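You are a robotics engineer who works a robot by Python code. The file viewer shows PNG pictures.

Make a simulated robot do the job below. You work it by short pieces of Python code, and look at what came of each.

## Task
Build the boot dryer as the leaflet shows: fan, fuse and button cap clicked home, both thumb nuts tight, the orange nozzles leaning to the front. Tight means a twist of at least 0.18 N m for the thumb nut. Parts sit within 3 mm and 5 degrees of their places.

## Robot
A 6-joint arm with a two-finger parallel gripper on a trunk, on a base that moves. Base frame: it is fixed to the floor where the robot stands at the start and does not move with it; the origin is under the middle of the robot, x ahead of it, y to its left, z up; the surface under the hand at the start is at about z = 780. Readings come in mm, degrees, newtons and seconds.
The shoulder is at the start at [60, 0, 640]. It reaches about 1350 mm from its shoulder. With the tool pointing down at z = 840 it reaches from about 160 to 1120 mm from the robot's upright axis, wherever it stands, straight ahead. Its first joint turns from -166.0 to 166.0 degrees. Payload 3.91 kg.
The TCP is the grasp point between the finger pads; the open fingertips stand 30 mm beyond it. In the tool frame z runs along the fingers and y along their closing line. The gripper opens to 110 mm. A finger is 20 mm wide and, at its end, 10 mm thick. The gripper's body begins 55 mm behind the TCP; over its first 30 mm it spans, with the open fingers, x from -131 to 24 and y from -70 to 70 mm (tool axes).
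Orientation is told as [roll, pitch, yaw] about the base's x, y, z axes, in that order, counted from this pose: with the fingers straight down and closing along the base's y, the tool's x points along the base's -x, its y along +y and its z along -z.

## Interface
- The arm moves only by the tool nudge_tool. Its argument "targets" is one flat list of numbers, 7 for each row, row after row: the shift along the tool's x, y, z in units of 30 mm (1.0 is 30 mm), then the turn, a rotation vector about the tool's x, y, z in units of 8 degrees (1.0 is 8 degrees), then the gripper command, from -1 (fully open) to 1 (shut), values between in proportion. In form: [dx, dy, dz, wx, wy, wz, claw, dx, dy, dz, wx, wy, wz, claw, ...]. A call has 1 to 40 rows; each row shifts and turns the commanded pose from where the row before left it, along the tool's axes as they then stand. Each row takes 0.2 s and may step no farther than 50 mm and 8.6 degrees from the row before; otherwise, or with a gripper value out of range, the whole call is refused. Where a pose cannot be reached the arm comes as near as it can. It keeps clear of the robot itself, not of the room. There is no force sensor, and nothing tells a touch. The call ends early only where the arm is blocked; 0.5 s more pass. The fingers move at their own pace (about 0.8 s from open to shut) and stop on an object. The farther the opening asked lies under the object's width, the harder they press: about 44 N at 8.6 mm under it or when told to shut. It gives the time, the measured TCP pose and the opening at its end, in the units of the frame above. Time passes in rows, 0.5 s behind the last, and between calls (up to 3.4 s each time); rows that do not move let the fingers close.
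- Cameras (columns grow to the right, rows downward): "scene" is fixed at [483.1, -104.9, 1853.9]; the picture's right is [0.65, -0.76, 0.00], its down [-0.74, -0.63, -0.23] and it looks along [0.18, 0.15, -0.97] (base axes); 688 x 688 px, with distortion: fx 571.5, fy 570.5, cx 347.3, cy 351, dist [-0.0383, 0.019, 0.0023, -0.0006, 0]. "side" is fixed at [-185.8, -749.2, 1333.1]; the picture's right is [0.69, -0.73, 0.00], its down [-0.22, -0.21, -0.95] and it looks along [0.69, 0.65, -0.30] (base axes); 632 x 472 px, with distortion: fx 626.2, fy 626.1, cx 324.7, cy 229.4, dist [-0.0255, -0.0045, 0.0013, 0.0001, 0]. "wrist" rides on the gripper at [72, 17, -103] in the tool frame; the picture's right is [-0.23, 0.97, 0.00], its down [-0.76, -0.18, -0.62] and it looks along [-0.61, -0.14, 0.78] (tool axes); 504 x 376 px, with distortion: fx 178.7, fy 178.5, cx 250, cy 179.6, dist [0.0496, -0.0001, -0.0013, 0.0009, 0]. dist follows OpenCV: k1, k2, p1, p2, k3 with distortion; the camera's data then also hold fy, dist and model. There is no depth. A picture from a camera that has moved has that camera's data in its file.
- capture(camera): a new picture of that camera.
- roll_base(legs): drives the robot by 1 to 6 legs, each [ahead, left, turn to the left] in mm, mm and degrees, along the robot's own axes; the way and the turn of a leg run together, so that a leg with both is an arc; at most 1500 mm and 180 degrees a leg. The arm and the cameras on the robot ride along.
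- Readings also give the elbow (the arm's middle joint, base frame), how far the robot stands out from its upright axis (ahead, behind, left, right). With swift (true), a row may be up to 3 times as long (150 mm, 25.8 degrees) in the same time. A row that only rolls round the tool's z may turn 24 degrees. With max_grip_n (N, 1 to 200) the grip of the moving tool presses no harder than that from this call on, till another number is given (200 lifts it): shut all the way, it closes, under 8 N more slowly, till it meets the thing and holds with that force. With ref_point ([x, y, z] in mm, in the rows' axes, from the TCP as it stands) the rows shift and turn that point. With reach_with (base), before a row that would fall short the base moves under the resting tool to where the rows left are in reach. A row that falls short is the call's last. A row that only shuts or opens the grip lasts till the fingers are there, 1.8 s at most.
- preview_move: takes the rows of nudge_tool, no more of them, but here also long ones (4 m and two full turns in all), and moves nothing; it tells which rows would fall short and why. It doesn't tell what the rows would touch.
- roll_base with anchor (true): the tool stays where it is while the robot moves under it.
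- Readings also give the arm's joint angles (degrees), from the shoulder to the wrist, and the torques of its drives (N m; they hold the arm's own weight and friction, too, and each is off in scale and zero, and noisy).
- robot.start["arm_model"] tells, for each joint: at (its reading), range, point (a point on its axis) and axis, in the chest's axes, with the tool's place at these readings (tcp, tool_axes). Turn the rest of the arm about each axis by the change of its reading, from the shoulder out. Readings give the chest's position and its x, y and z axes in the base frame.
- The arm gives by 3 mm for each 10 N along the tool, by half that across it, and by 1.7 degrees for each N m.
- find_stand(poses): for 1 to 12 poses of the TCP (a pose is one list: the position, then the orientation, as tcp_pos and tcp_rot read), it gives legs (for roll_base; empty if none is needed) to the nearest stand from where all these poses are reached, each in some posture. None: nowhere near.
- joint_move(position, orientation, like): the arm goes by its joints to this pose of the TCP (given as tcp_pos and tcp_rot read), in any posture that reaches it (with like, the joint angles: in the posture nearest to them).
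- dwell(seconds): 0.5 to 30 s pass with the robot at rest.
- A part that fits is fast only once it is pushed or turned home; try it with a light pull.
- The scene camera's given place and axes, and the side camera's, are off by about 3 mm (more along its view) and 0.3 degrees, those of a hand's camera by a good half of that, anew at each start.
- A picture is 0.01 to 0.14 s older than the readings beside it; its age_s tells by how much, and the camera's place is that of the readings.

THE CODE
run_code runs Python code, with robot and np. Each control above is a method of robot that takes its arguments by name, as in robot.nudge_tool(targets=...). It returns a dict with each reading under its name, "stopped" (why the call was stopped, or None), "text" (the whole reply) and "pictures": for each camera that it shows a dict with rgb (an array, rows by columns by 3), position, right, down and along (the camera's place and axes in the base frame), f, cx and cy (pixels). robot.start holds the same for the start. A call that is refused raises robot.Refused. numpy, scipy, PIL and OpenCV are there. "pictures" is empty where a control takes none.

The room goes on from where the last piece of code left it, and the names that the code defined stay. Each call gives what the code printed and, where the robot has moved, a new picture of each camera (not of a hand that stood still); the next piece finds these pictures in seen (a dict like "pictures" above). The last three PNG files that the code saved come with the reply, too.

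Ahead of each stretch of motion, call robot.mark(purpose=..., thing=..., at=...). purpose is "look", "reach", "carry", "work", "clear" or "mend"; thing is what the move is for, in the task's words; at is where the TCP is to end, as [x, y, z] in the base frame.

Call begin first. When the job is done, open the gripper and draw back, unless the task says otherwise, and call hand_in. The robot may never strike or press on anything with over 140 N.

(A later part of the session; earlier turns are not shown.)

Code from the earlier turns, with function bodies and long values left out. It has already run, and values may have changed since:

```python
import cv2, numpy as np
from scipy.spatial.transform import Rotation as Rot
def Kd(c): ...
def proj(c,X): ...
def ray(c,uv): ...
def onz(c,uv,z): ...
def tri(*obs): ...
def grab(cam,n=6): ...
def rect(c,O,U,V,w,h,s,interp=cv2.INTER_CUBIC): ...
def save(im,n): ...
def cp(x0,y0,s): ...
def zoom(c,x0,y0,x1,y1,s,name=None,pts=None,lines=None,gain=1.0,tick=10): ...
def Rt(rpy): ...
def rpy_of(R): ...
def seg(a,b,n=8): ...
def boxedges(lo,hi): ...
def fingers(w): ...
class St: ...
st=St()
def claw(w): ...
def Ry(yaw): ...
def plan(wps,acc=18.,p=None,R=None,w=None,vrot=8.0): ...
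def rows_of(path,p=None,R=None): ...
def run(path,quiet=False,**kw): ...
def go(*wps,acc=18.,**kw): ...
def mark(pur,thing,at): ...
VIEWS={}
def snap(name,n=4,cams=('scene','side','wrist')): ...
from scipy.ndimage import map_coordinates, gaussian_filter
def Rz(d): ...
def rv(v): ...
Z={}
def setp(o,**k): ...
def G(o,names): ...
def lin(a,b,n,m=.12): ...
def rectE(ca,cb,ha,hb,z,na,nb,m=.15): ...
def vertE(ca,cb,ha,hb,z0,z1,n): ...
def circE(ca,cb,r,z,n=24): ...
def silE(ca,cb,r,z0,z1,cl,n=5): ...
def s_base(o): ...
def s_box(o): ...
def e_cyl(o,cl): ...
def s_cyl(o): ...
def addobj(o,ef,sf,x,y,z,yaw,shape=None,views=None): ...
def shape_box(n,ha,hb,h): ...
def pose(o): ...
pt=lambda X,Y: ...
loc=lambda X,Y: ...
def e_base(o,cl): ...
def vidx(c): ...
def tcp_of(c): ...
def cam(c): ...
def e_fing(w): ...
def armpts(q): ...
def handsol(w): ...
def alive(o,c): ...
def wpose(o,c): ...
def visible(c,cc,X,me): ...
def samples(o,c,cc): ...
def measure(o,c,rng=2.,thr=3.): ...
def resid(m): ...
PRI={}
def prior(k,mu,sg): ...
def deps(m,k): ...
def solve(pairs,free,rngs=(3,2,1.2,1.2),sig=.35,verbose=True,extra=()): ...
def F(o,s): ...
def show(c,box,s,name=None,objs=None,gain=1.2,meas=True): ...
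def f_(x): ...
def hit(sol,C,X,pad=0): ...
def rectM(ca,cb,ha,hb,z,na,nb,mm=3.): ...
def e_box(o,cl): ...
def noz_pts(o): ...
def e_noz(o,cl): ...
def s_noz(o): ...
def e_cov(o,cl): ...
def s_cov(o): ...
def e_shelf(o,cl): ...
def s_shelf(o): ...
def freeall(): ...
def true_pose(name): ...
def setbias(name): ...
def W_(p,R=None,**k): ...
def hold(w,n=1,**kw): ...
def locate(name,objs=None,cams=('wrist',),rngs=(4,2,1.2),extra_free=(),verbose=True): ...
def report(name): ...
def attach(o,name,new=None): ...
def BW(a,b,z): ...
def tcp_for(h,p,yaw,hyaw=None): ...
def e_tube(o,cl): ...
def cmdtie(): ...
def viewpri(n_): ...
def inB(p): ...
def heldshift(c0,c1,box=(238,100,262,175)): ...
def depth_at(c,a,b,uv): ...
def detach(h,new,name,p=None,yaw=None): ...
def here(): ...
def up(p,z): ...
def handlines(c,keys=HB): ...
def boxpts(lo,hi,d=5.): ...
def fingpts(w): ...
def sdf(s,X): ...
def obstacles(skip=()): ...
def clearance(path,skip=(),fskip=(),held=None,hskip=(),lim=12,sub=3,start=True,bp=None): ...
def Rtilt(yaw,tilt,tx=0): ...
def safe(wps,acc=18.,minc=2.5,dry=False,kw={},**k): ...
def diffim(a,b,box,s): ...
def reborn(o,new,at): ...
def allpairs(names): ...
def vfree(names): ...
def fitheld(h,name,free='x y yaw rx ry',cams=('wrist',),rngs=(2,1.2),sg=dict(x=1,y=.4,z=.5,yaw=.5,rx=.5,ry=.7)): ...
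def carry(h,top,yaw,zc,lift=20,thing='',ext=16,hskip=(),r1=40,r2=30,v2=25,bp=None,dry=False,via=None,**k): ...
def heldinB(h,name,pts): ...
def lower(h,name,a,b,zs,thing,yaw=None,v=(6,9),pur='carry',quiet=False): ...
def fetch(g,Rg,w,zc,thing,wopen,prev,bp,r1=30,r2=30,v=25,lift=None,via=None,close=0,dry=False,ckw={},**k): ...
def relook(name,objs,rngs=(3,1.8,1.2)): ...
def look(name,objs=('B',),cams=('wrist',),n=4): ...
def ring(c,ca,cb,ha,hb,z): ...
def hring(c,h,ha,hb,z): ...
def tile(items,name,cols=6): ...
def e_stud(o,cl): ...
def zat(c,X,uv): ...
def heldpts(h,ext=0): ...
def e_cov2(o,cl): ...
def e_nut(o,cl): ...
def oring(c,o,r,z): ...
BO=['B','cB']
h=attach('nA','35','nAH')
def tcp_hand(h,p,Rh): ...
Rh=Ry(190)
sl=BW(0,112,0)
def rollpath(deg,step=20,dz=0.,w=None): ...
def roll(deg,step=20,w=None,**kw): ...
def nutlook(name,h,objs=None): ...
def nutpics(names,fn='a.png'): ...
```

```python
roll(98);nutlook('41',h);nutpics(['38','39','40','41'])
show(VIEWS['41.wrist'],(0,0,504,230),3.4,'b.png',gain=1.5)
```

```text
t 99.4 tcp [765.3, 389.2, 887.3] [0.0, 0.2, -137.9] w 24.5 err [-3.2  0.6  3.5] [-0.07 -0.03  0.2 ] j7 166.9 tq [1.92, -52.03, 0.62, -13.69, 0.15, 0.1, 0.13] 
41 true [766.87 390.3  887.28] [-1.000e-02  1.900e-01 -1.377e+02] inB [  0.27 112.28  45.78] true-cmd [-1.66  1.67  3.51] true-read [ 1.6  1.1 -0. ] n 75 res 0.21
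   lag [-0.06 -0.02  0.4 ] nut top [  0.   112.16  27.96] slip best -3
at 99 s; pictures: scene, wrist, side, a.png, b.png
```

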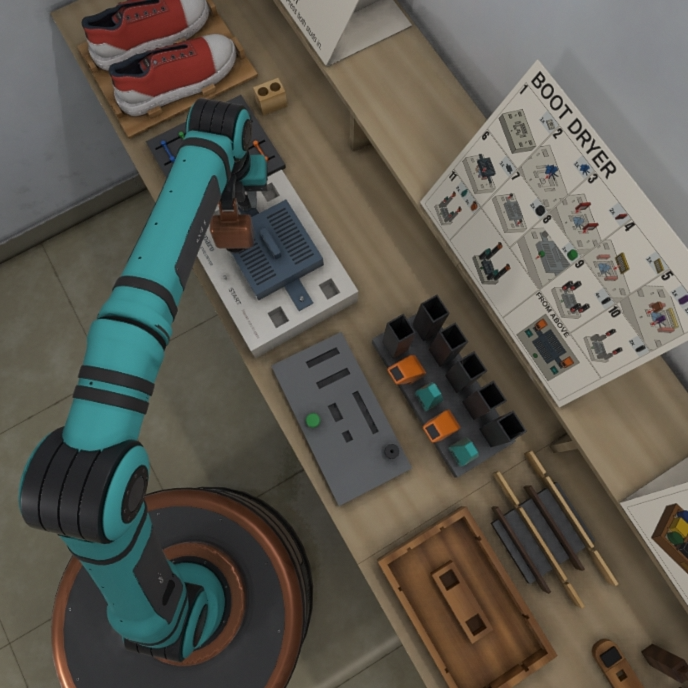

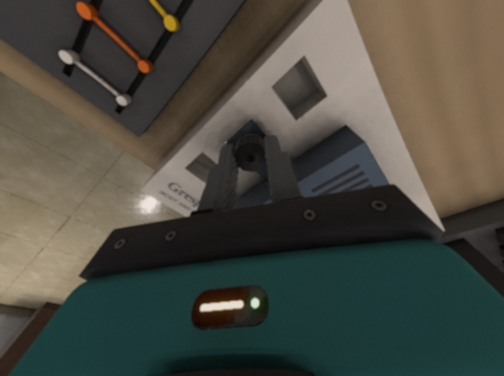

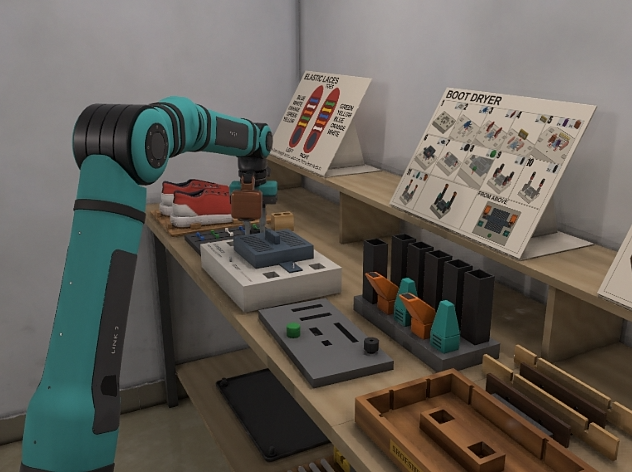

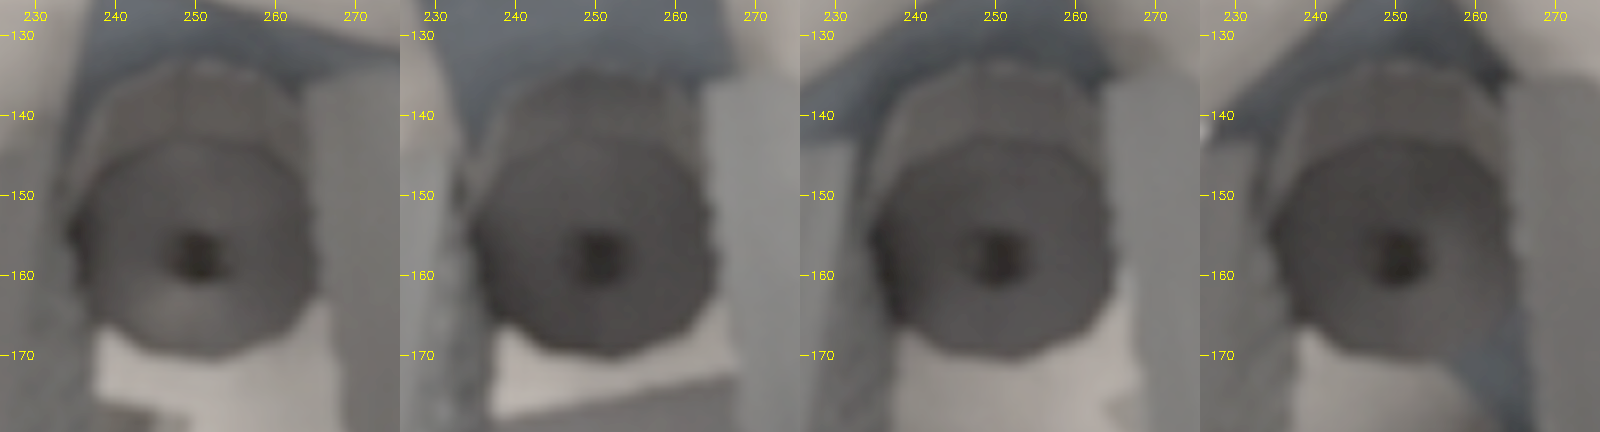

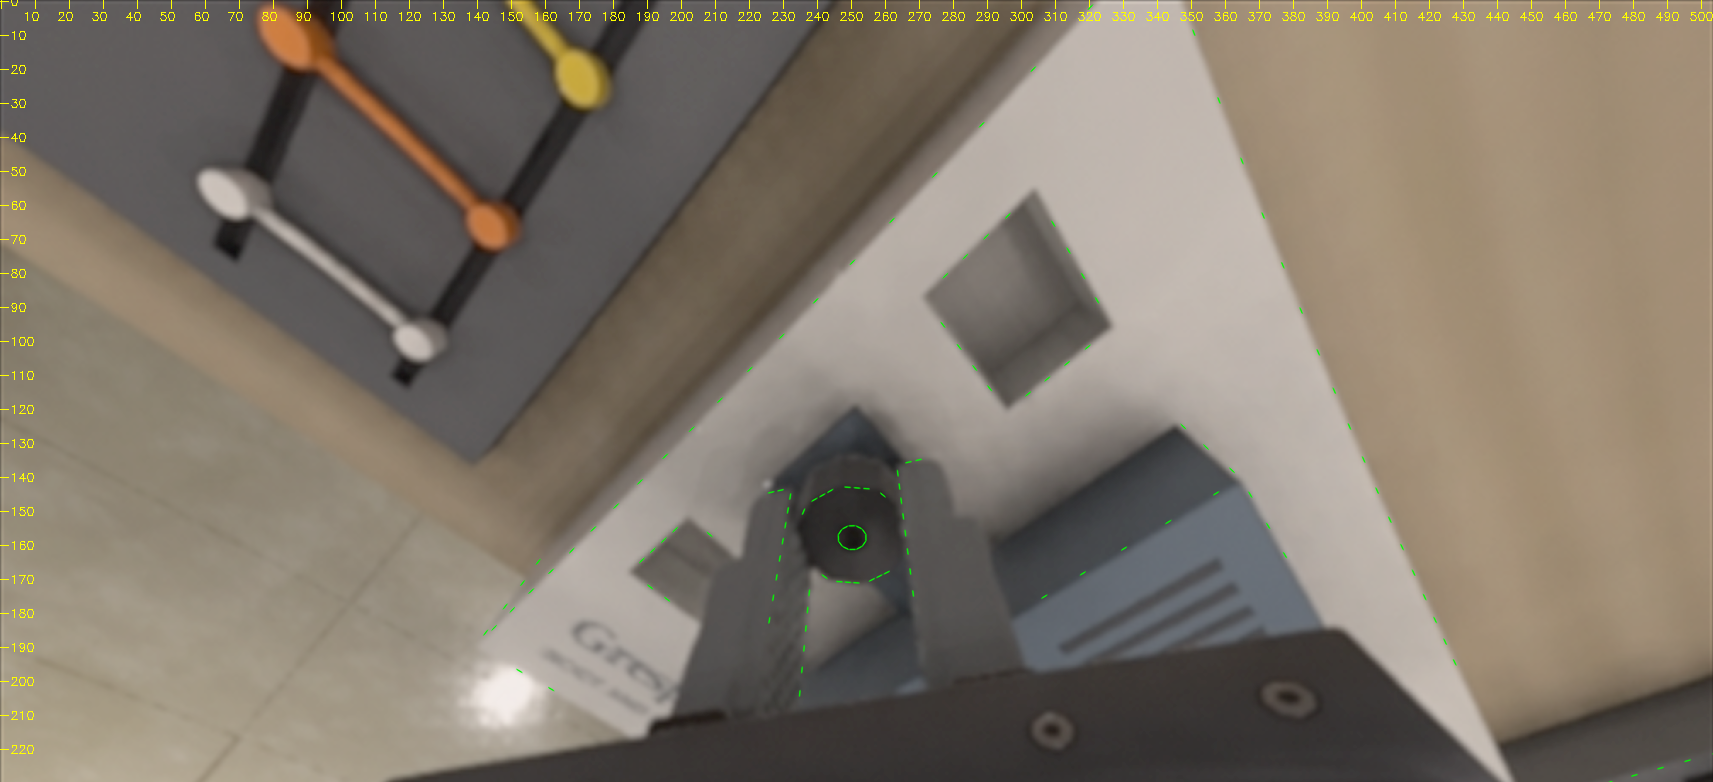

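```python
NV=[n_+'.wrist' for n_ in('32','33','34','35','36','37','38','39','40','41')]
pr=[(o,VIEWS[n_]) for n_ in NV+['3.wrist','5.wrist','10.wrist','15.wrist','18.wrist','22.wrist','28.wrist','1.wrist','0.wrist'] for o in('B','cB','T1','fin','cH') if o=='fin' or alive(o,VIEWS[n_])]+[(o,VIEWS[n_]) for n_ in('36.side','3.scene','0.side') for o in('B','cB','T1') if alive(o,VIEWS[n_])]
for k in list(PRI):
    if k.split('.')[0]=='cH':del PRI[k]
solve(pr,vfree(NV)+F('cB','x y z yaw')+F('cH','x y z yaw rx ry')+F('cov','ha hb ea eb et h')+F('B','a0 a1 hb Sf Sr Sb Sha Shb'),rngs=(2,1.2,1.2))
for n_ in('37','38','39','40','41'):print(n_,inB(true_pose(n_)[0]).round(2),rpy_of(true_pose(n_)[1]).round(2),VIEWS[n_+'.wrist']['position'][2])
print(inB(pose('cB')[0]))
snap('41',n=8,cams=('side',))
zoom(VIEWS['41.side'],235,200,285,245,20,'a.png',gain=1.8)
show(VIEWS['40.wrist'],(0,0,504,230),3.4,'b.png',gain=1.2)
```

```text
{'32.wrist': (208, 0.16), '33.wrist': (217, 0.13), '34.wrist': (175, 0.12), '35.wrist': (76, 0.19), '36.wrist': (96, 0.17), '37.wrist': (89, 0.15), '38.wrist': (87, 0.13), '39.wrist': (95, 0.23), '40.wrist': (114, 0.24), '41.wrist': (93, 0.17), '3.wrist': (188, 0.15), '5.wrist': (157, 0.15), '10.wrist': (186, 0.13), '15.wrist': (173, 0.15), '18.wrist': (93, 0.11), '22.wrist': (83, 0.16), '28.wrist': (79, 0.13), '1.wrist': (70, 0.32), '0.wrist': (305, 0.23), '36.side': (248, 0.11), '3.scene': (174, 0.13), '0.side': (298, 0.1)}
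v32 x=2.08(0.18) y=-0.22(0.22) z=0.50(0.11) rx=-0.24(0.07) ry=0.08(0.08) rz=-0.05(0.03)
v33 x=0.83(0.14) y=0.30(0.18) z=1.24(0.09) rx=-0.13(0.06) ry=-0.02(0.07) rz=0.00(0.02)
v34 x=2.36(0.13) y=0.92(0.17) z=0.41(0.08) rx=-0.10(0.06) ry=-0.02(0.06) rz=-0.02(0.02)
v35 x=0.99(0.12) y=-0.99(0.15) z=-0.74(0.20) rx=-0.01(0.08) ry=-0.06(0.10) rz=-0.08(0.07)
v36 x=-0.09(0.12) y=0.99(0.09) z=0.12(0.23) rx=-0.17(0.07) ry=-0.16(0.09) rz=-0.08(0.04)
v37 x=0.33(0.10) y=-0.59(0.08) z=-0.23(0.21) rx=-0.15(0.07) ry=-0.15(0.08) rz=-0.08(0.04)
v38 x=-0.34(0.10) y=0.03(0.08) z=0.46(0.20) rx=-0.15(0.06) ry=-0.07(0.08) rz=-0.04(0.04)
v39 x=-0.68(0.12) y=-0.88(0.12) z=0.96(0.11) rx=0.07(0.09) ry=0.04(0.07) rz=0.42(0.05)
v40 x=0.89(0.11) y=0.89(0.08) z=-0.62(0.23) rx=0.00(0.05) ry=0.16(0.09) rz=0.39(0.04)
v41 x=1.54(0.12) y=1.16(0.11) z=0.05(0.17) rx=-0.01(0.11) ry=0.02(0.11) rz=0.19(0.04)
cB x=729.22(0.08) y=284.04(0.12) z=842.37(0.27) yaw=-19.05(0.04)
cH x=10.13(0.11) y=-0.09(0.05) z=-68.46(0.31) yaw=179.98(0.03) rx=0.19(0.07) ry=18.60(0.15)
cov ha=70.93(0.06) hb=70.82(0.08) ea=16.09(0.09) eb=129.14(0.61) et=1.26(1.06) h=32.02(0.28)
B a0=-129.89(0.04) a1=99.97(0.04) hb=150.20(0.03) Sf=-54.86(0.03) Sr=55.13(0.04) Sb=117.97(0.02) Sha=13.92(0.02) Shb=16.92(0.02)
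37 [  0.23 111.64  50.38] [-3.3000e-01  1.2000e-01 -1.6998e+02] 996.4
38 [  0.18 112.18  46.57] [-1.4000e-01  2.5000e-01 -1.6994e+02] 992.1
39 [  0.25 111.55  46.67] [-3.000e-02 -6.000e-02  7.042e+01] 991.4
40 [-3.0000e-02  1.1195e+02  4.5590e+01] [  0.1    0.13 -39.51] 991.7
41 [  0.22 112.32  45.85] [  -0.      0.18 -137.71] 991.5
[-0.52725991 -0.44968819  0.8796322 ]
at 99 s; pictures: a.png, b.png
```

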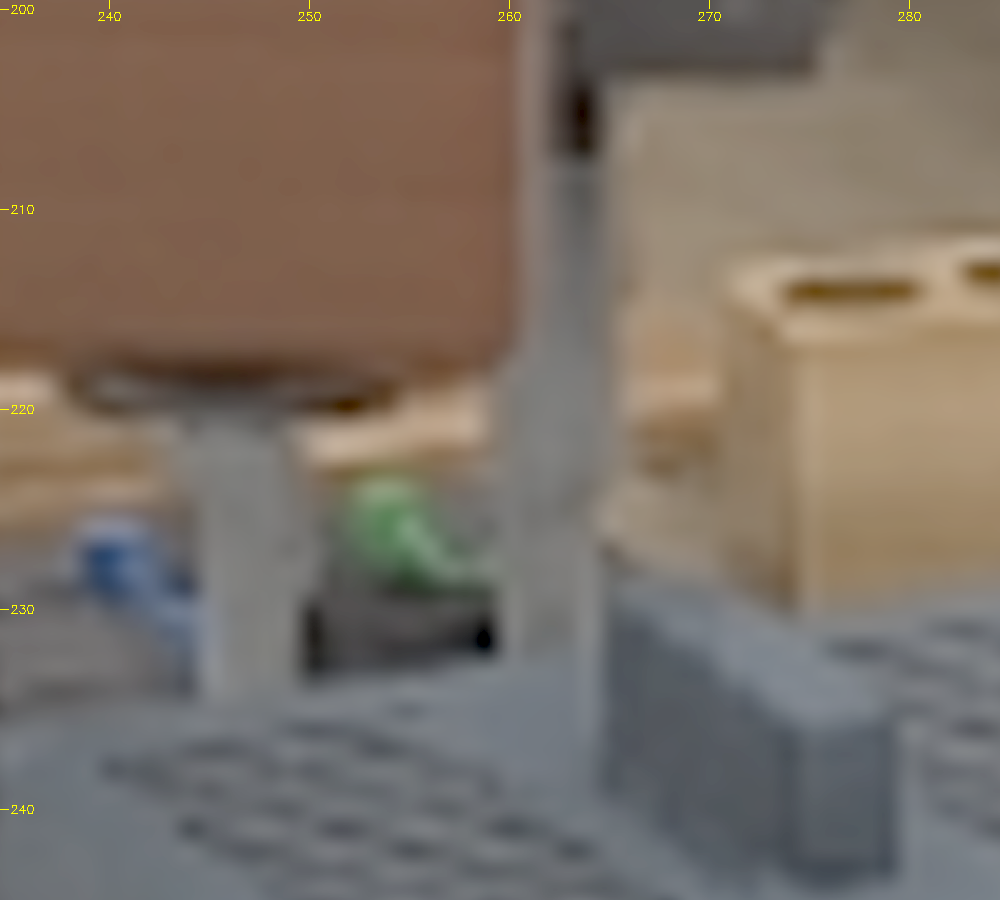

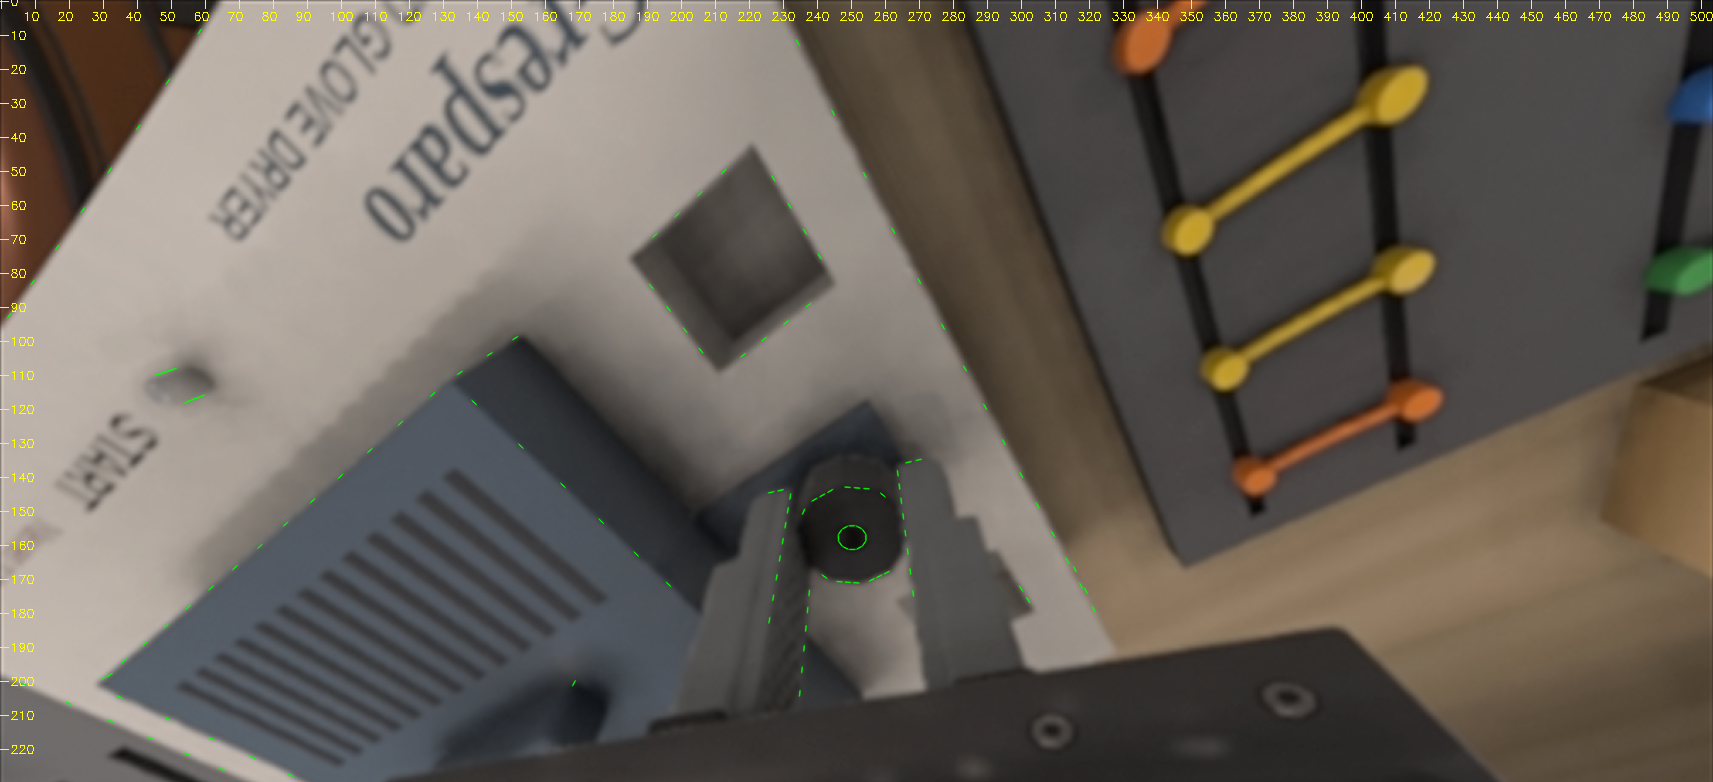

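```python
mark('work','thumb nut',here()+[0,0,2.5])
go(dict(p=st.p+[0,0,5.2],v=4))
nutlook('42',h)
```

```text
t 100.0 rows 2 tcp [765.3, 389.2, 887.3] [0.0, 0.2, -137.9] w 24.5 err [-3.2  0.6 -1.7] [-0.07 -0.03  0.2 ] tq [3.04, -62.28, 0.66, -15.89, -0.18, 0.53, 0.03] 
42 true [766.82 390.31 887.3 ] [-2.0000e-02  2.2000e-01 -1.3794e+02] inB [  0.21 112.27  45.81] true-cmd [-1.71  1.68 -1.66] true-read [1.5 1.1 0. ] n 73 res 0.16
   lag [-0.04 -0.03  0.16] nut top [-5.0000e-02  1.1217e+02  2.7990e+01] slip best -3
at 100 s; pictures: scene, wrist, side
```

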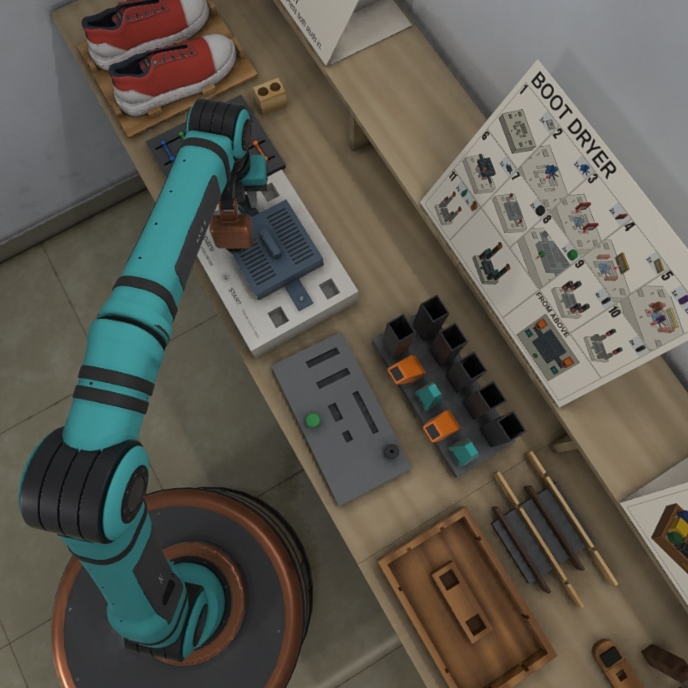

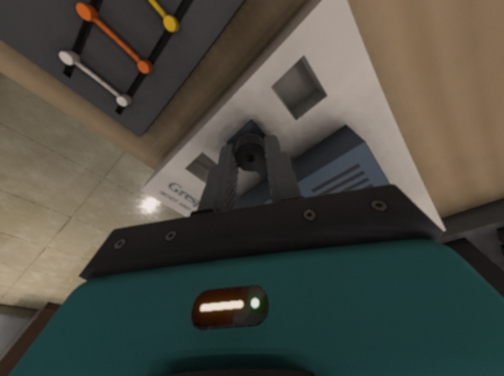

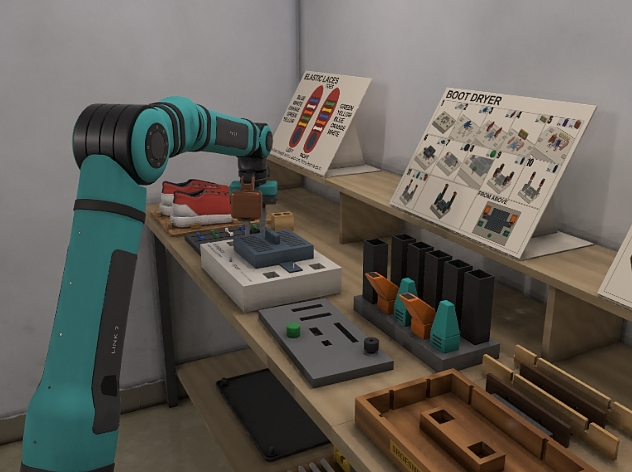

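```python
def regrip(deg,dz,grip=12,wo=36):
    run([(st.p+[0,0,dz],st.R.copy(),wo)],quiet=True)
    roll(-deg,23.5);hold(0,max_grip_n=grip)
mark('work','thumb nut',here()+[0,0,-2.5])
clearance.w=36;print(clearance(rollpath(-324,w=36),lim=10));clearance.w=0
regrip(324,-3.0)
nutlook('43',h);fitheld(h,'43','x y z')
roll(108);nutlook('44',h);nutpics(['42','43','44'])
```

```text
{}
t 104.4 tcp [765.5, 389.1, 887.7] [-0.3, 0.0, -173.8] w 36.4 err [-3.   0.5  1.7] [0.1  0.15 0.3 ] j7 -157.4 tq [1.92, -57.81, -0.64, -14.8, 0.21, 0.09, 0.14] 
t 105.4 rows 1 tcp [765.8, 389.5, 888.2] [-0.2, -0.1, -174.1] w 25.7 err [-2.7  0.9  2.2] [-0.01  0.24  0.  ] tq [1.87, -56.3, -0.12, -13.93, 0.33, 0.7, -0.01] 
43 true [767.12 390.45 887.77] [ 4.0000e-02  1.3000e-01 -1.7414e+02] inB [  0.45 112.5   46.28] true-cmd [-1.42  1.82  1.81] true-read [ 1.3  0.9 -0.4] n 61 res 0.23
   lag [-0.22 -0.02 -0.04] nut top [  0.16 112.54  28.46] slip best -9
{'43.wrist': (29, 0.49)}
nAH x=0.35(0.32) y=-0.07(0.16) z=-17.93(0.45)
t 107.3 tcp [765.8, 389.9, 886.7] [0.1, 0.0, 77.8] w 24.5 err [-2.7  1.3  0.7] [-0.18  0.22 -0.1 ] j7 -48.8 tq [3.37, -59.36, -0.11, -14.26, -0.43, 0.39, 0.06] 
44 true [766.81 390.05 887.63] [ 1.500e-01 -7.000e-02  7.792e+01] inB [  0.29 112.03  46.13] true-cmd [-1.72  1.43  1.66] true-read [1.  0.2 0.9] n 82 res 0.13
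   lag [-0.1   0.25  0.02] nut top [  0.27 112.39  28.2 ] slip best 3
at 107 s; pictures: scene, wrist, side, a.png
```

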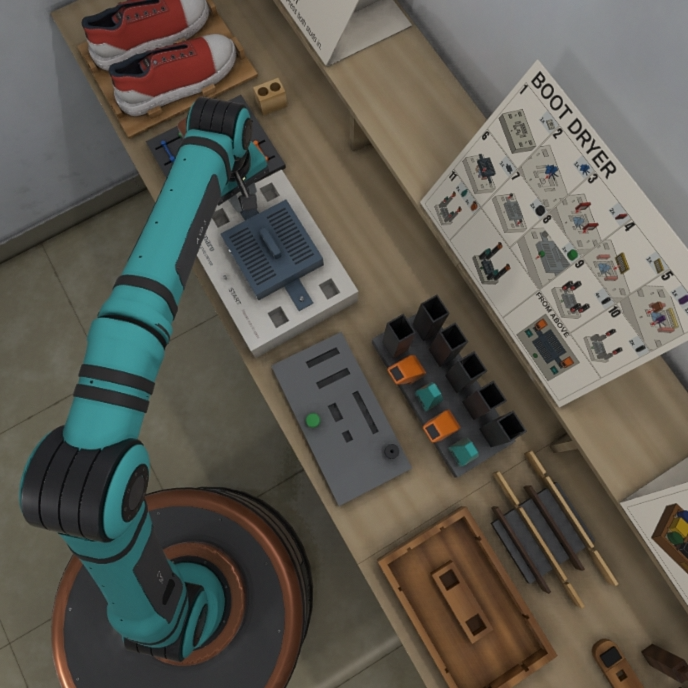

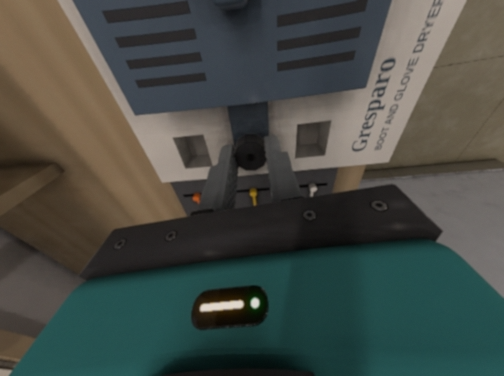

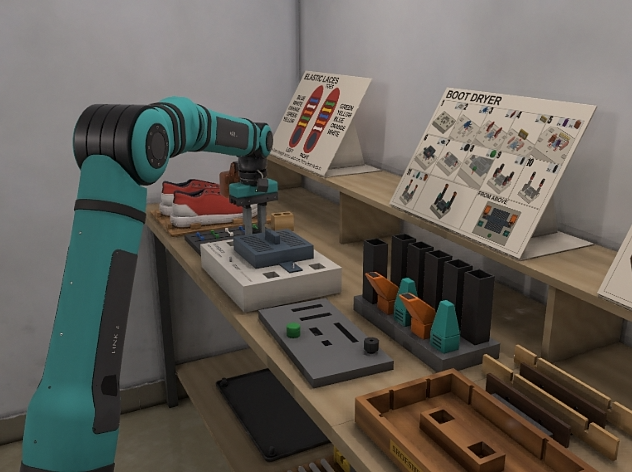

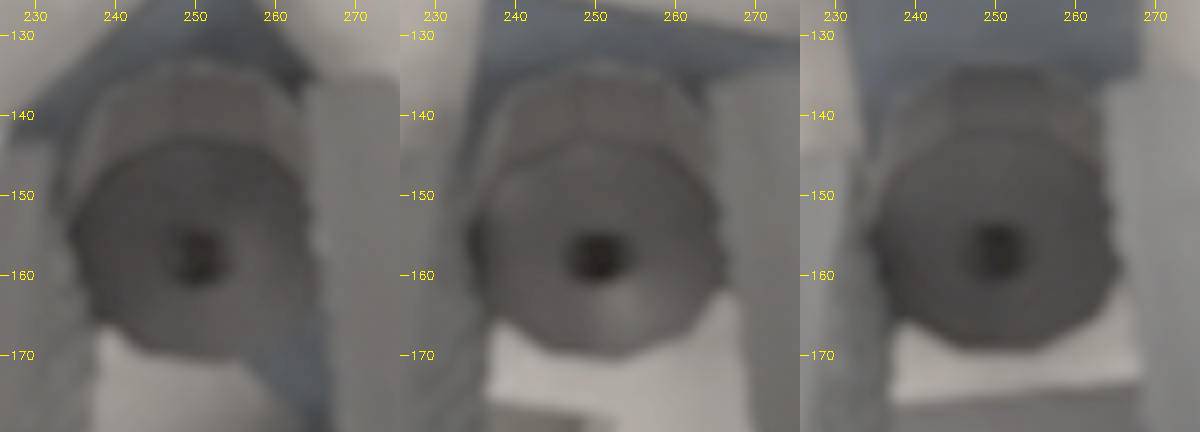

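```python
def nutrect(n_,stud,z,s=12,rad=17):
    c=VIEWS[n_+'.wrist'];cc=cam(c);cc['rgb']=np.clip(255*(c['f32']/255)**(1/2.2)*2.2-170,0,255).astype(np.uint8);p=BW(0,stud,z)
    im=np.ascontiguousarray(rect(cc,p+[rad,rad,0],(0,-1,0),(-1,0,0),2*rad,2*rad,s));cv2.drawMarker(im,(rad*s,rad*s),(255,0,255),0,12,1);cv2.putText(im,n_,(4,20),0,.7,(255,255,0),2);return im
def nutangle(n_,stud,z):
    c=VIEWS[n_+'.wrist'];cc=cam(c);p=BW(0,stud,z);tp,tR=tcp_of(c);hy=rpy_of(tR)[2]
    th=np.radians(np.arange(-50,51,2.)+hy);rr=np.arange(10.5,15.5,.05)   # far side of the top, seen against the ground
    X=p+np.stack([np.cos(th)[:,None]*rr,np.sin(th)[:,None]*rr,0*th[:,None]*rr],-1);u=proj(cc,X.reshape(-1,3))
    g=np.stack([map_coordinates(c['f32'][...,k],[u[:,1],u[:,0]],order=3).reshape(len(th),-1) for k in range(3)],-1)
    d=np.linalg.norm(gaussian_filter(g,(0,4,0),order=(0,1,0)),axis=2);r=rr[d.argmax(1)];w=d.max(1);ok=(r>10.8)&(r<15.2)&(abs(np.degrees(th)-hy)<42);w=np.minimum(w/np.median(w),1)*ok
    A=np.c_[np.ones_like(th),np.cos(th-np.radians(hy)),np.sin(th-np.radians(hy)),np.cos(10*th),np.sin(10*th)];x=np.linalg.lstsq(A*w[:,None],r*w,rcond=None)[0]
    v=np.degrees(np.arctan2(x[4],x[3]))/10
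    return dict(vertex=round(v%36,1),inhand=round((v-hy)%36,1),amp=round(np.hypot(x[3],x[4]),2),rfar=round(x[0]+x[1],2))
for n_ in('38','39','40','41','42','43','44'):print(n_,round(rpy_of(true_pose(n_)[1])[2],1),nutangle(n_,112,28))
save(np.hstack([nutrect(n_,112,28) for n_ in('38','42','43','44')]),'a.png')
```

```text
38 -169.9 {'vertex': np.float64(4.4), 'inhand': np.float64(30.3), 'amp': np.float64(0.25), 'rfar': np.float64(13.3)}
39 70.4 {'vertex': np.float64(28.0), 'inhand': np.float64(29.6), 'amp': np.float64(0.29), 'rfar': np.float64(13.22)}
40 -39.5 {'vertex': np.float64(27.0), 'inhand': np.float64(30.6), 'amp': np.float64(0.27), 'rfar': np.float64(12.92)}
41 -137.7 {'vertex': np.float64(2.9), 'inhand': np.float64(32.6), 'amp': np.float64(0.25), 'rfar': np.float64(13.07)}
42 -137.9 {'vertex': np.float64(2.6), 'inhand': np.float64(32.6), 'amp': np.float64(0.16), 'rfar': np.float64(13.04)}
43 -174.1 {'vertex': np.float64(0.2), 'inhand': np.float64(30.3), 'amp': np.float64(0.26), 'rfar': np.float64(12.71)}
44 77.9 {'vertex': np.float64(9.4), 'inhand': np.float64(3.5), 'amp': np.float64(0.23), 'rfar': np.float64(12.58)}
at 107 s; pictures: a.png
```

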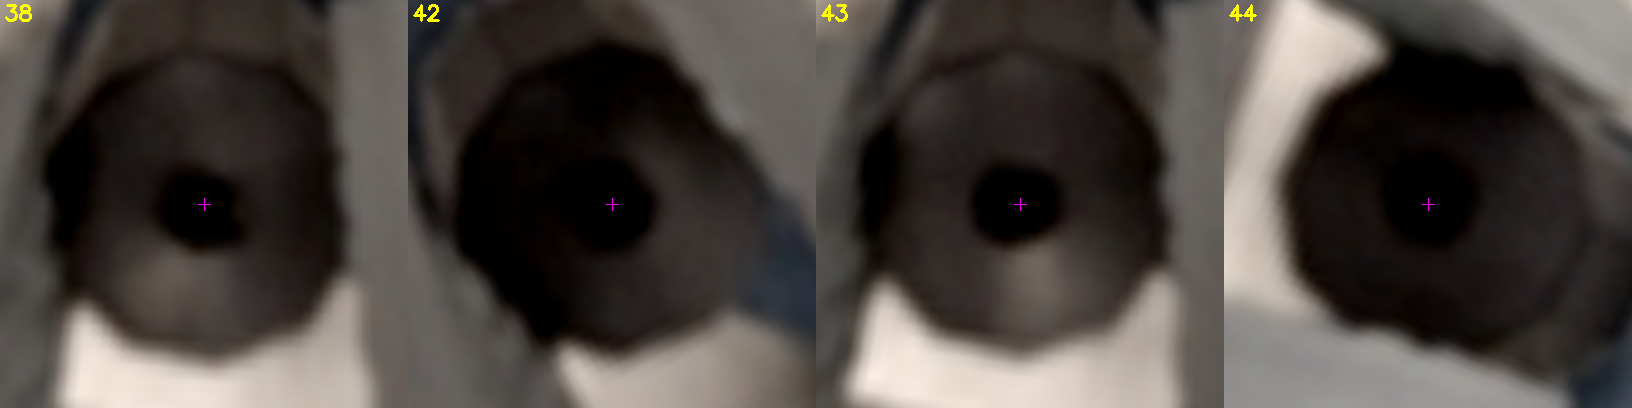

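```python
def nutstep(deg,name,h,stud,step=20,**kw):
    roll(deg,step,**kw);c=look(name,BO);p,R=tcp_of(c);lag=np.degrees(Rot.from_matrix(R@c['Rc'].T).as_rotvec())
    print('   lag',lag.round(2),{k:float(v) for k,v in nutangle(name,stud,inB(p)[2]-18.3).items()})
nutstep(90,'45',h,112,max_grip_n=16);nutpics(['43','44','45'])
```

```text
t 108.9 tcp [766.4, 390.2, 887.5] [0.2, -0.1, -12.3] w 24.2 err [-2.1  1.6  1.5] [-0.03 -0.02 -0.2 ] j7 41.2 tq [1.49, -59.75, -0.38, -14.48, 0.05, 0.82, 0.0] 
45 true [766.78 390.05 887.06] [  0.21  -0.04 -12.26] inB [  0.26 112.01  45.56] true-cmd [-1.75  1.43  1.09] true-read [ 0.4 -0.2 -0.4] n 88 res 0.22
   lag [-0.    0.04 -0.16] {'vertex': 29.2, 'inhand': 5.4, 'amp': 0.21, 'rfar': 12.97}
at 109 s; pictures: scene, wrist, side, a.png
```

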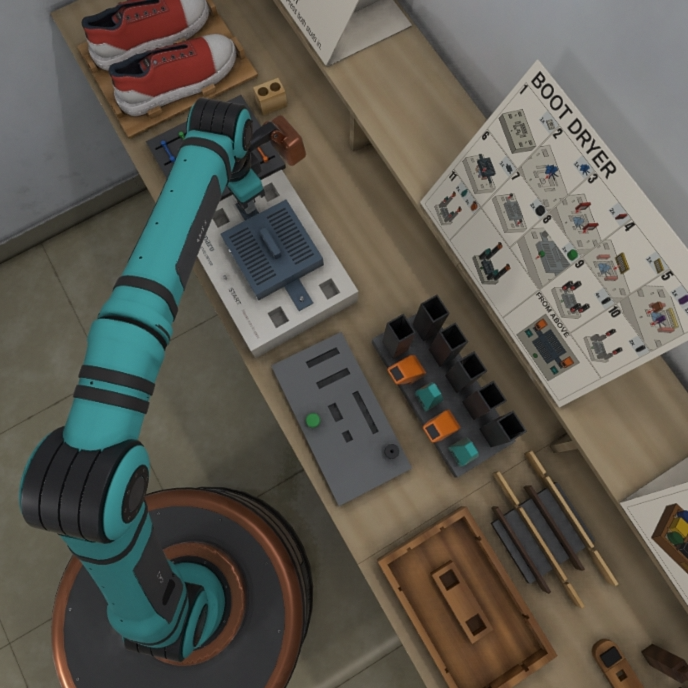

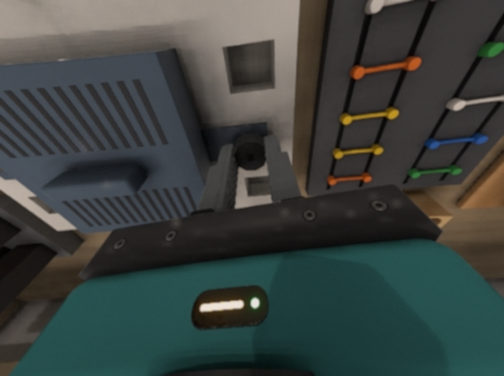

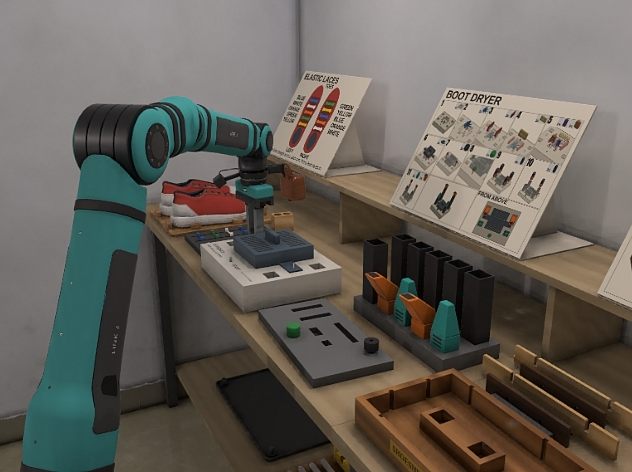

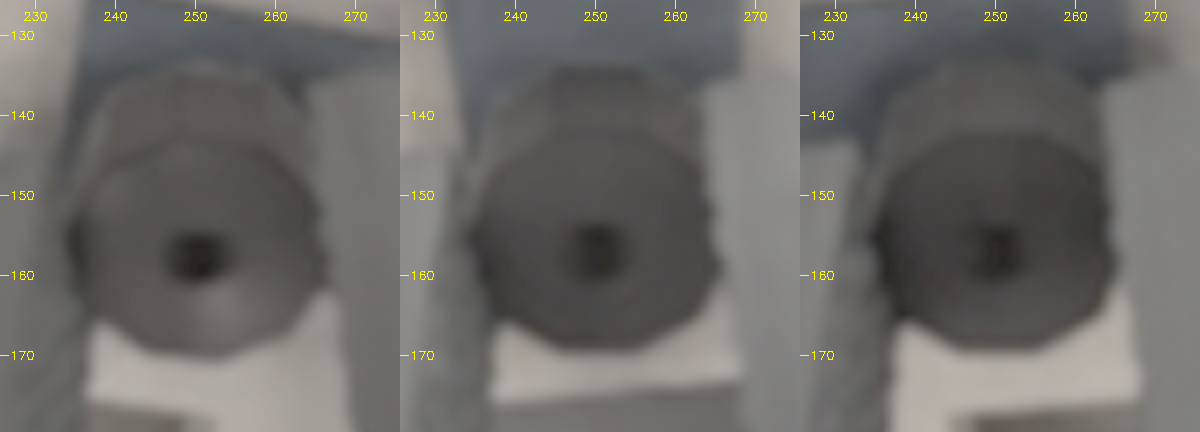

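```python
nutstep(126,'46',h,112);nutpics(['44','45','46'])
```

```text
t 111.0 tcp [765.1, 389.1, 886.9] [-0.1, -0.2, -138.4] w 24.2 err [-3.4  0.5  0.9] [-0.26  0.34 -0.3 ] j7 167.2 tq [2.24, -57.86, 0.28, -15.49, 0.12, -0.31, -0.03] 
46 true [766.81 390.24 887.2 ] [  -0.15   -0.25 -138.03] inB [  0.23 112.2   45.71] true-cmd [-1.72  1.62  1.24] true-read [1.7 1.1 0.3] n 74 res 0.17
   lag [-0.25  0.4   0.07] {'vertex': 13.3, 'inhand': 7.4, 'amp': 0.36, 'rfar': 13.01}
at 111 s; pictures: scene, wrist, side, a.png
```

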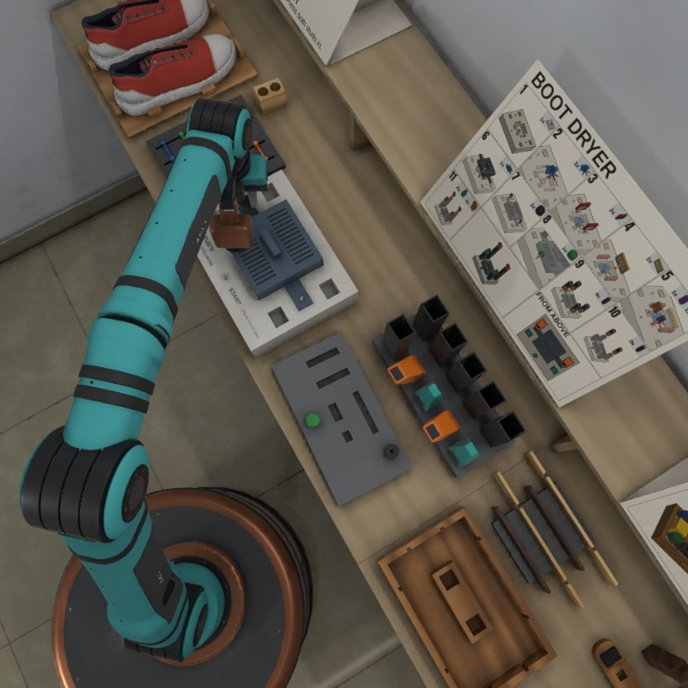

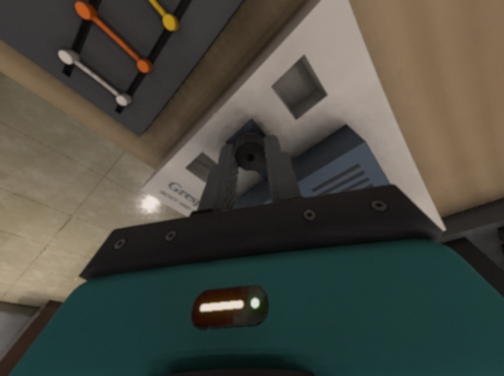

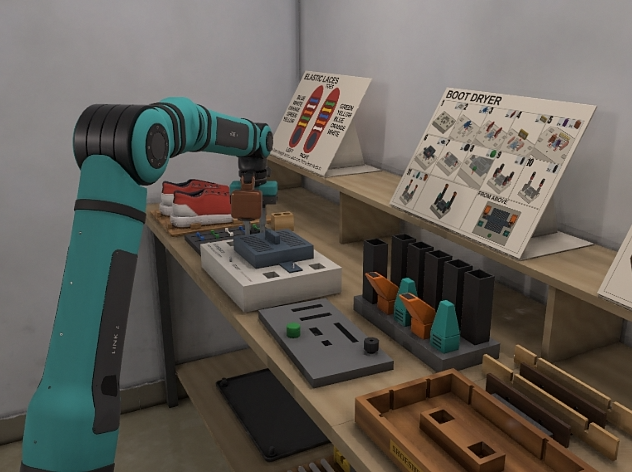

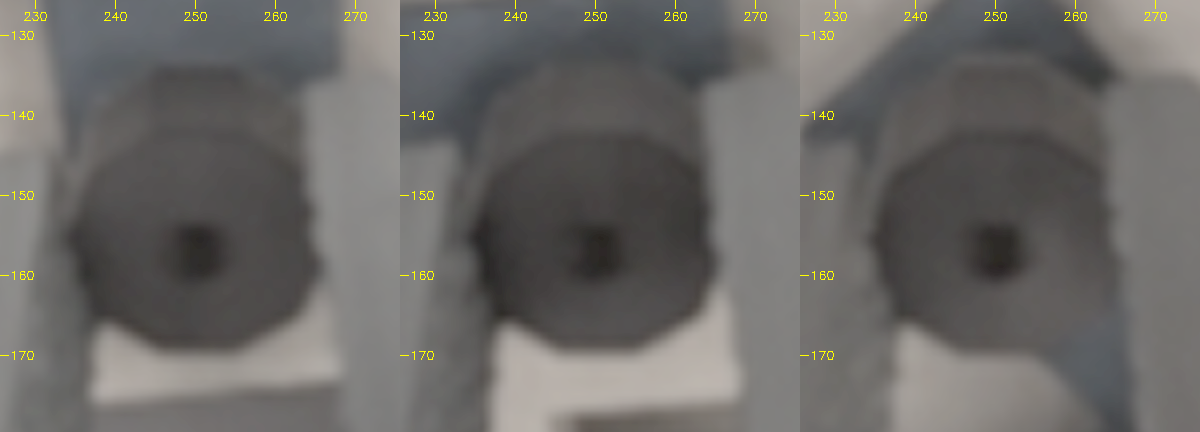

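```python
mark('work','thumb nut',here())
regrip(324,-1.6,grip=16)
c=look('47',BO);print(nutangle('47',112,26.9))
nutstep(126,'48',h,112);nutpics(['46','47','48'])
```

```text
t 115.1 tcp [765.2, 387.8, 886.2] [-0.3, 0.1, -174.2] w 35.5 err [-3.3 -0.8  1.8] [ 0.11  0.05 -0.1 ] j7 -157.1 tq [0.73, -57.2, 0.29, -15.88, 0.19, 0.1, -0.03] 
t 116.5 rows 1 tcp [765.6, 390.9, 884.8] [-0.2, 0.0, -174.2] w 25.2 err [-2.9  2.3  0.4] [-0.    0.14 -0.1 ] tq [1.8, -56.81, 0.6, -13.81, 0.05, 0.76, 0.18] 
47 true [766.65 390.34 885.82] [ 0.0000e+00  1.3000e-01 -1.7429e+02] inB [4.0000e-02 1.1225e+02 4.4330e+01] true-cmd [-1.89  1.72  1.46] true-read [ 1.  -0.6  1. ] n 61 res 0.17
{'vertex': np.float64(9.2), 'inhand': np.float64(3.5), 'amp': np.float64(0.23), 'rfar': np.float64(12.75)}
t 118.6 tcp [766.6, 390.5, 886.2] [0.3, -0.2, 59.6] w 24.3 err [-1.9  1.9  1.8] [ 0.12  0.28 -0.3 ] j7 -30.8 tq [4.81, -58.52, 0.53, -14.77, -0.49, 0.74, 0.01] 
48 true [766.87 389.65 886.12] [ 0.32 -0.17 59.94] inB [  0.48 111.66  44.63] true-cmd [-1.66  1.02  1.76] true-read [ 0.3 -0.9 -0.1] n 71 res 0.21
   lag [0.1  0.31 0.04] {'vertex': 35.9, 'inhand': 12.0, 'amp': 0.24, 'rfar': 13.25}
at 119 s; pictures: scene, wrist, side, a.png
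```

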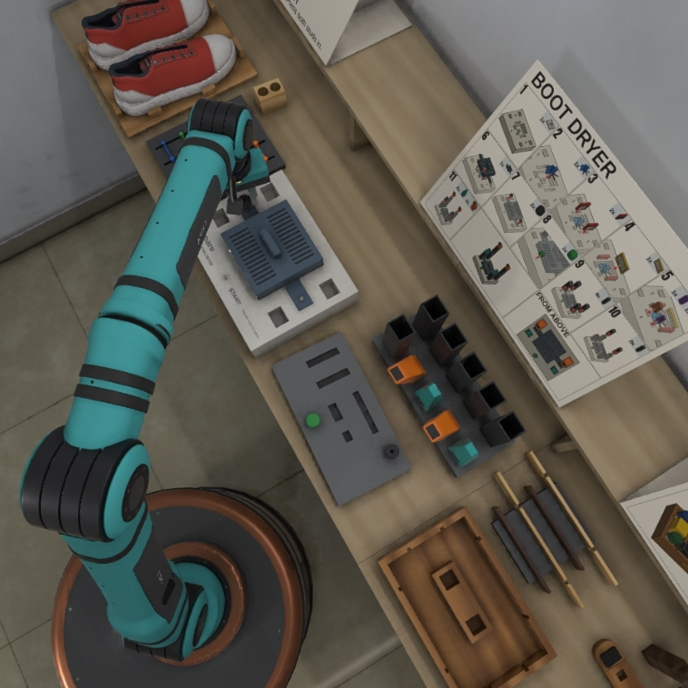

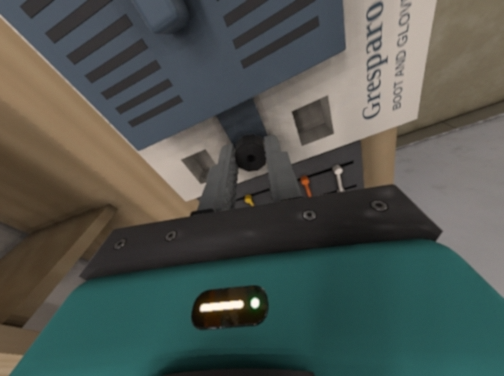

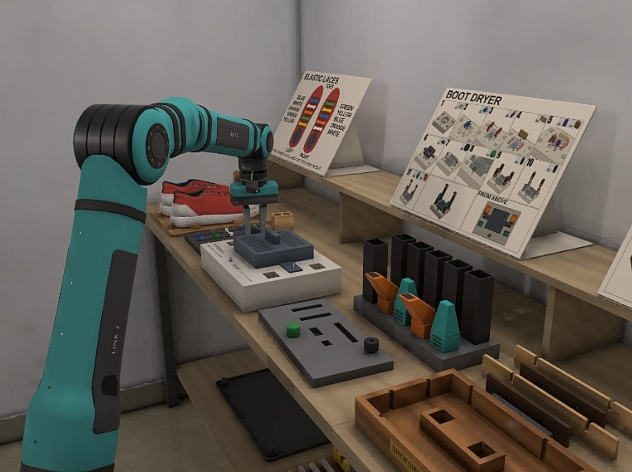

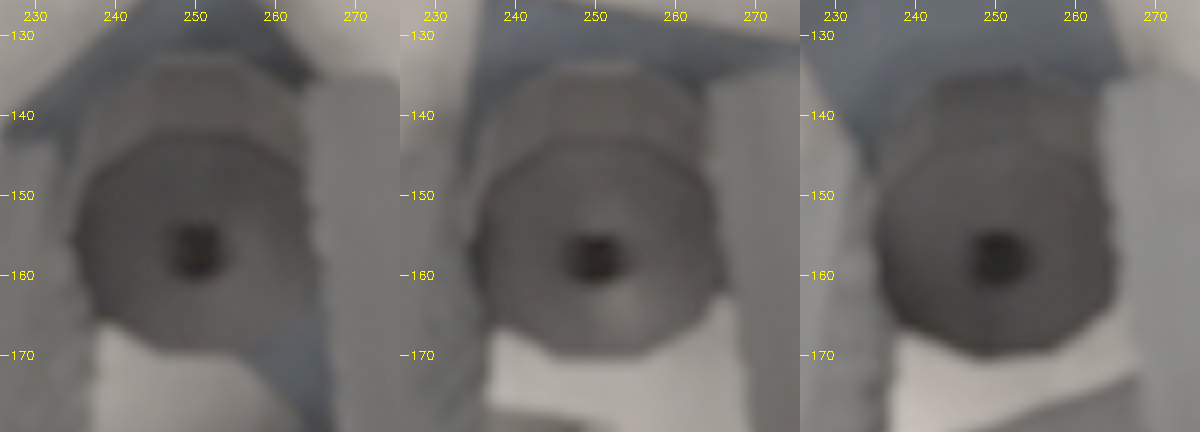

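```python
nutstep(90,'49',h,112);nutpics(['47','48','49'])
```

```text
t 120.2 tcp [766.3, 388.9, 884.5] [0.2, 0.2, -30.3] w 24.3 err [-2.2  0.3  0.1] [ 0.07  0.19 -0.2 ] j7 59.2 tq [1.23, -59.61, 0.48, -15.14, -0.15, 0.66, 0.04] 
49 true [766.71 390.03 885.11] [  0.24   0.29 -30.05] inB [  0.2  111.97  43.61] true-cmd [-1.82  1.41  0.74] true-read [0.4 1.1 0.6] n 71 res 0.13
   lag [0.15 0.25 0.05] {'vertex': 20.3, 'inhand': 14.4, 'amp': 0.21, 'rfar': 13.71}
at 120 s; pictures: scene, wrist, side, a.png
```

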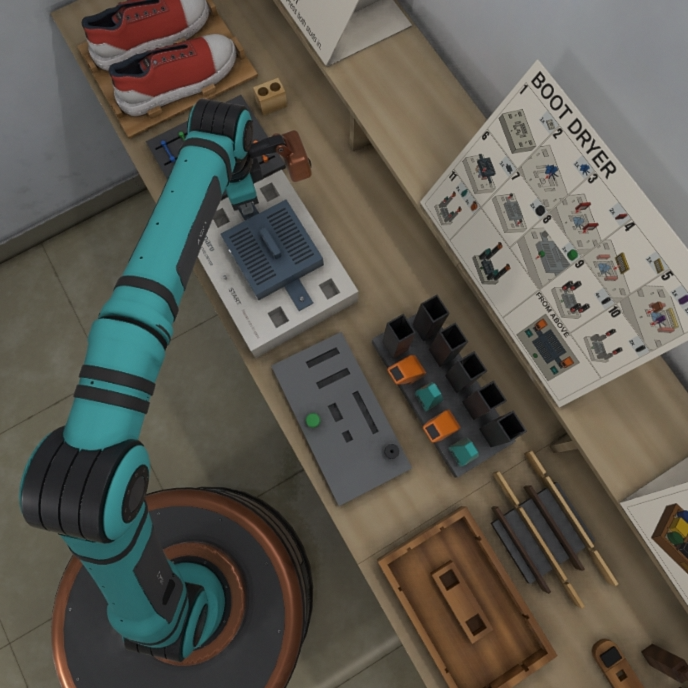

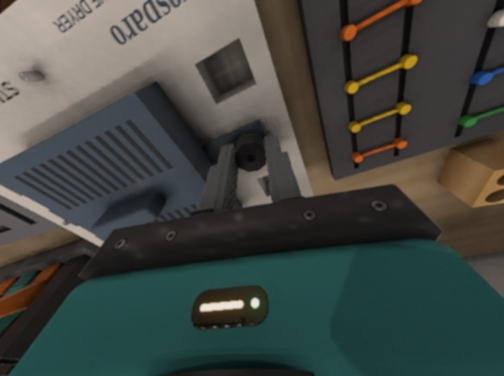

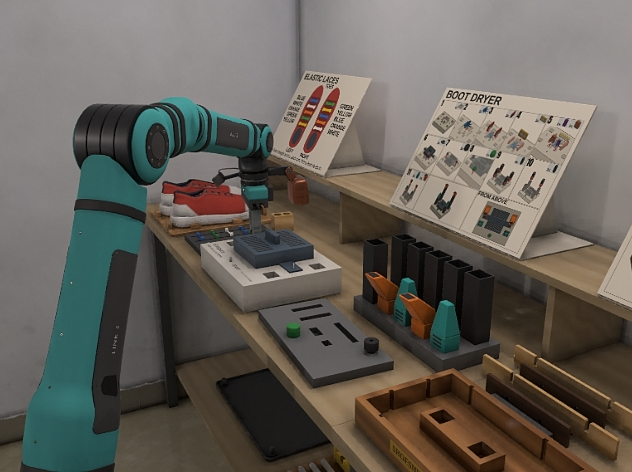

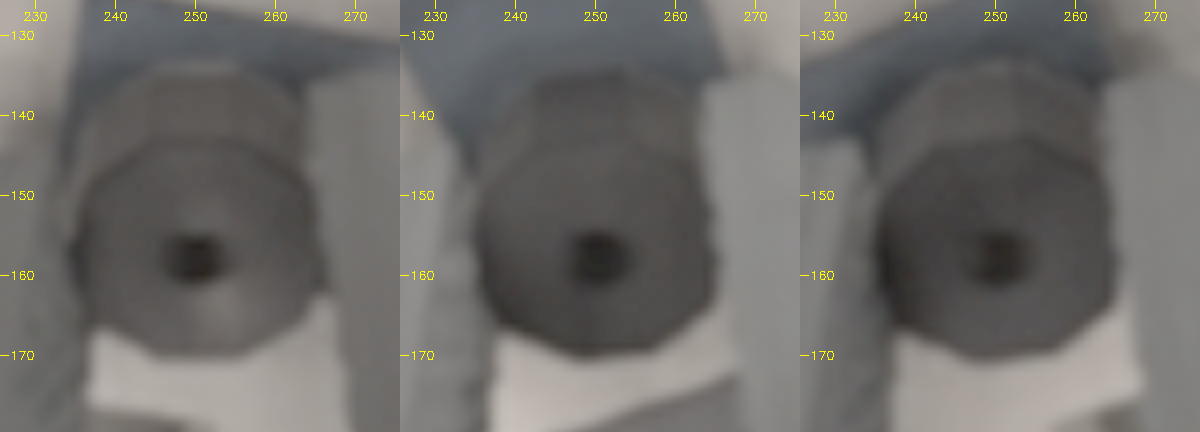

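```python
nutstep(106,'50',h,112);nutpics(['48','49','50'])
```

```text
t 122.2 tcp [765.3, 389.1, 886.0] [0.0, 0.2, -136.2] w 24.3 err [-3.2  0.5  1.6] [-0.06 -0.02 -0.1 ] j7 165.3 tq [2.05, -59.21, 0.34, -14.78, 0.08, 1.11, -0.01] 
50 true [766.67 390.25 885.34] [-9.0000e-02  2.1000e-01 -1.3628e+02] inB [9.0000e-02 1.1217e+02 4.3850e+01] true-cmd [-1.86  1.63  0.98] true-read [ 1.4  1.2 -0.7] n 73 res 0.18
   lag [ 0.01  0.03 -0.18] {'vertex': 19.9, 'inhand': 12.2, 'amp': 0.23, 'rfar': 13.59}
at 122 s; pictures: scene, wrist, side, a.png
```

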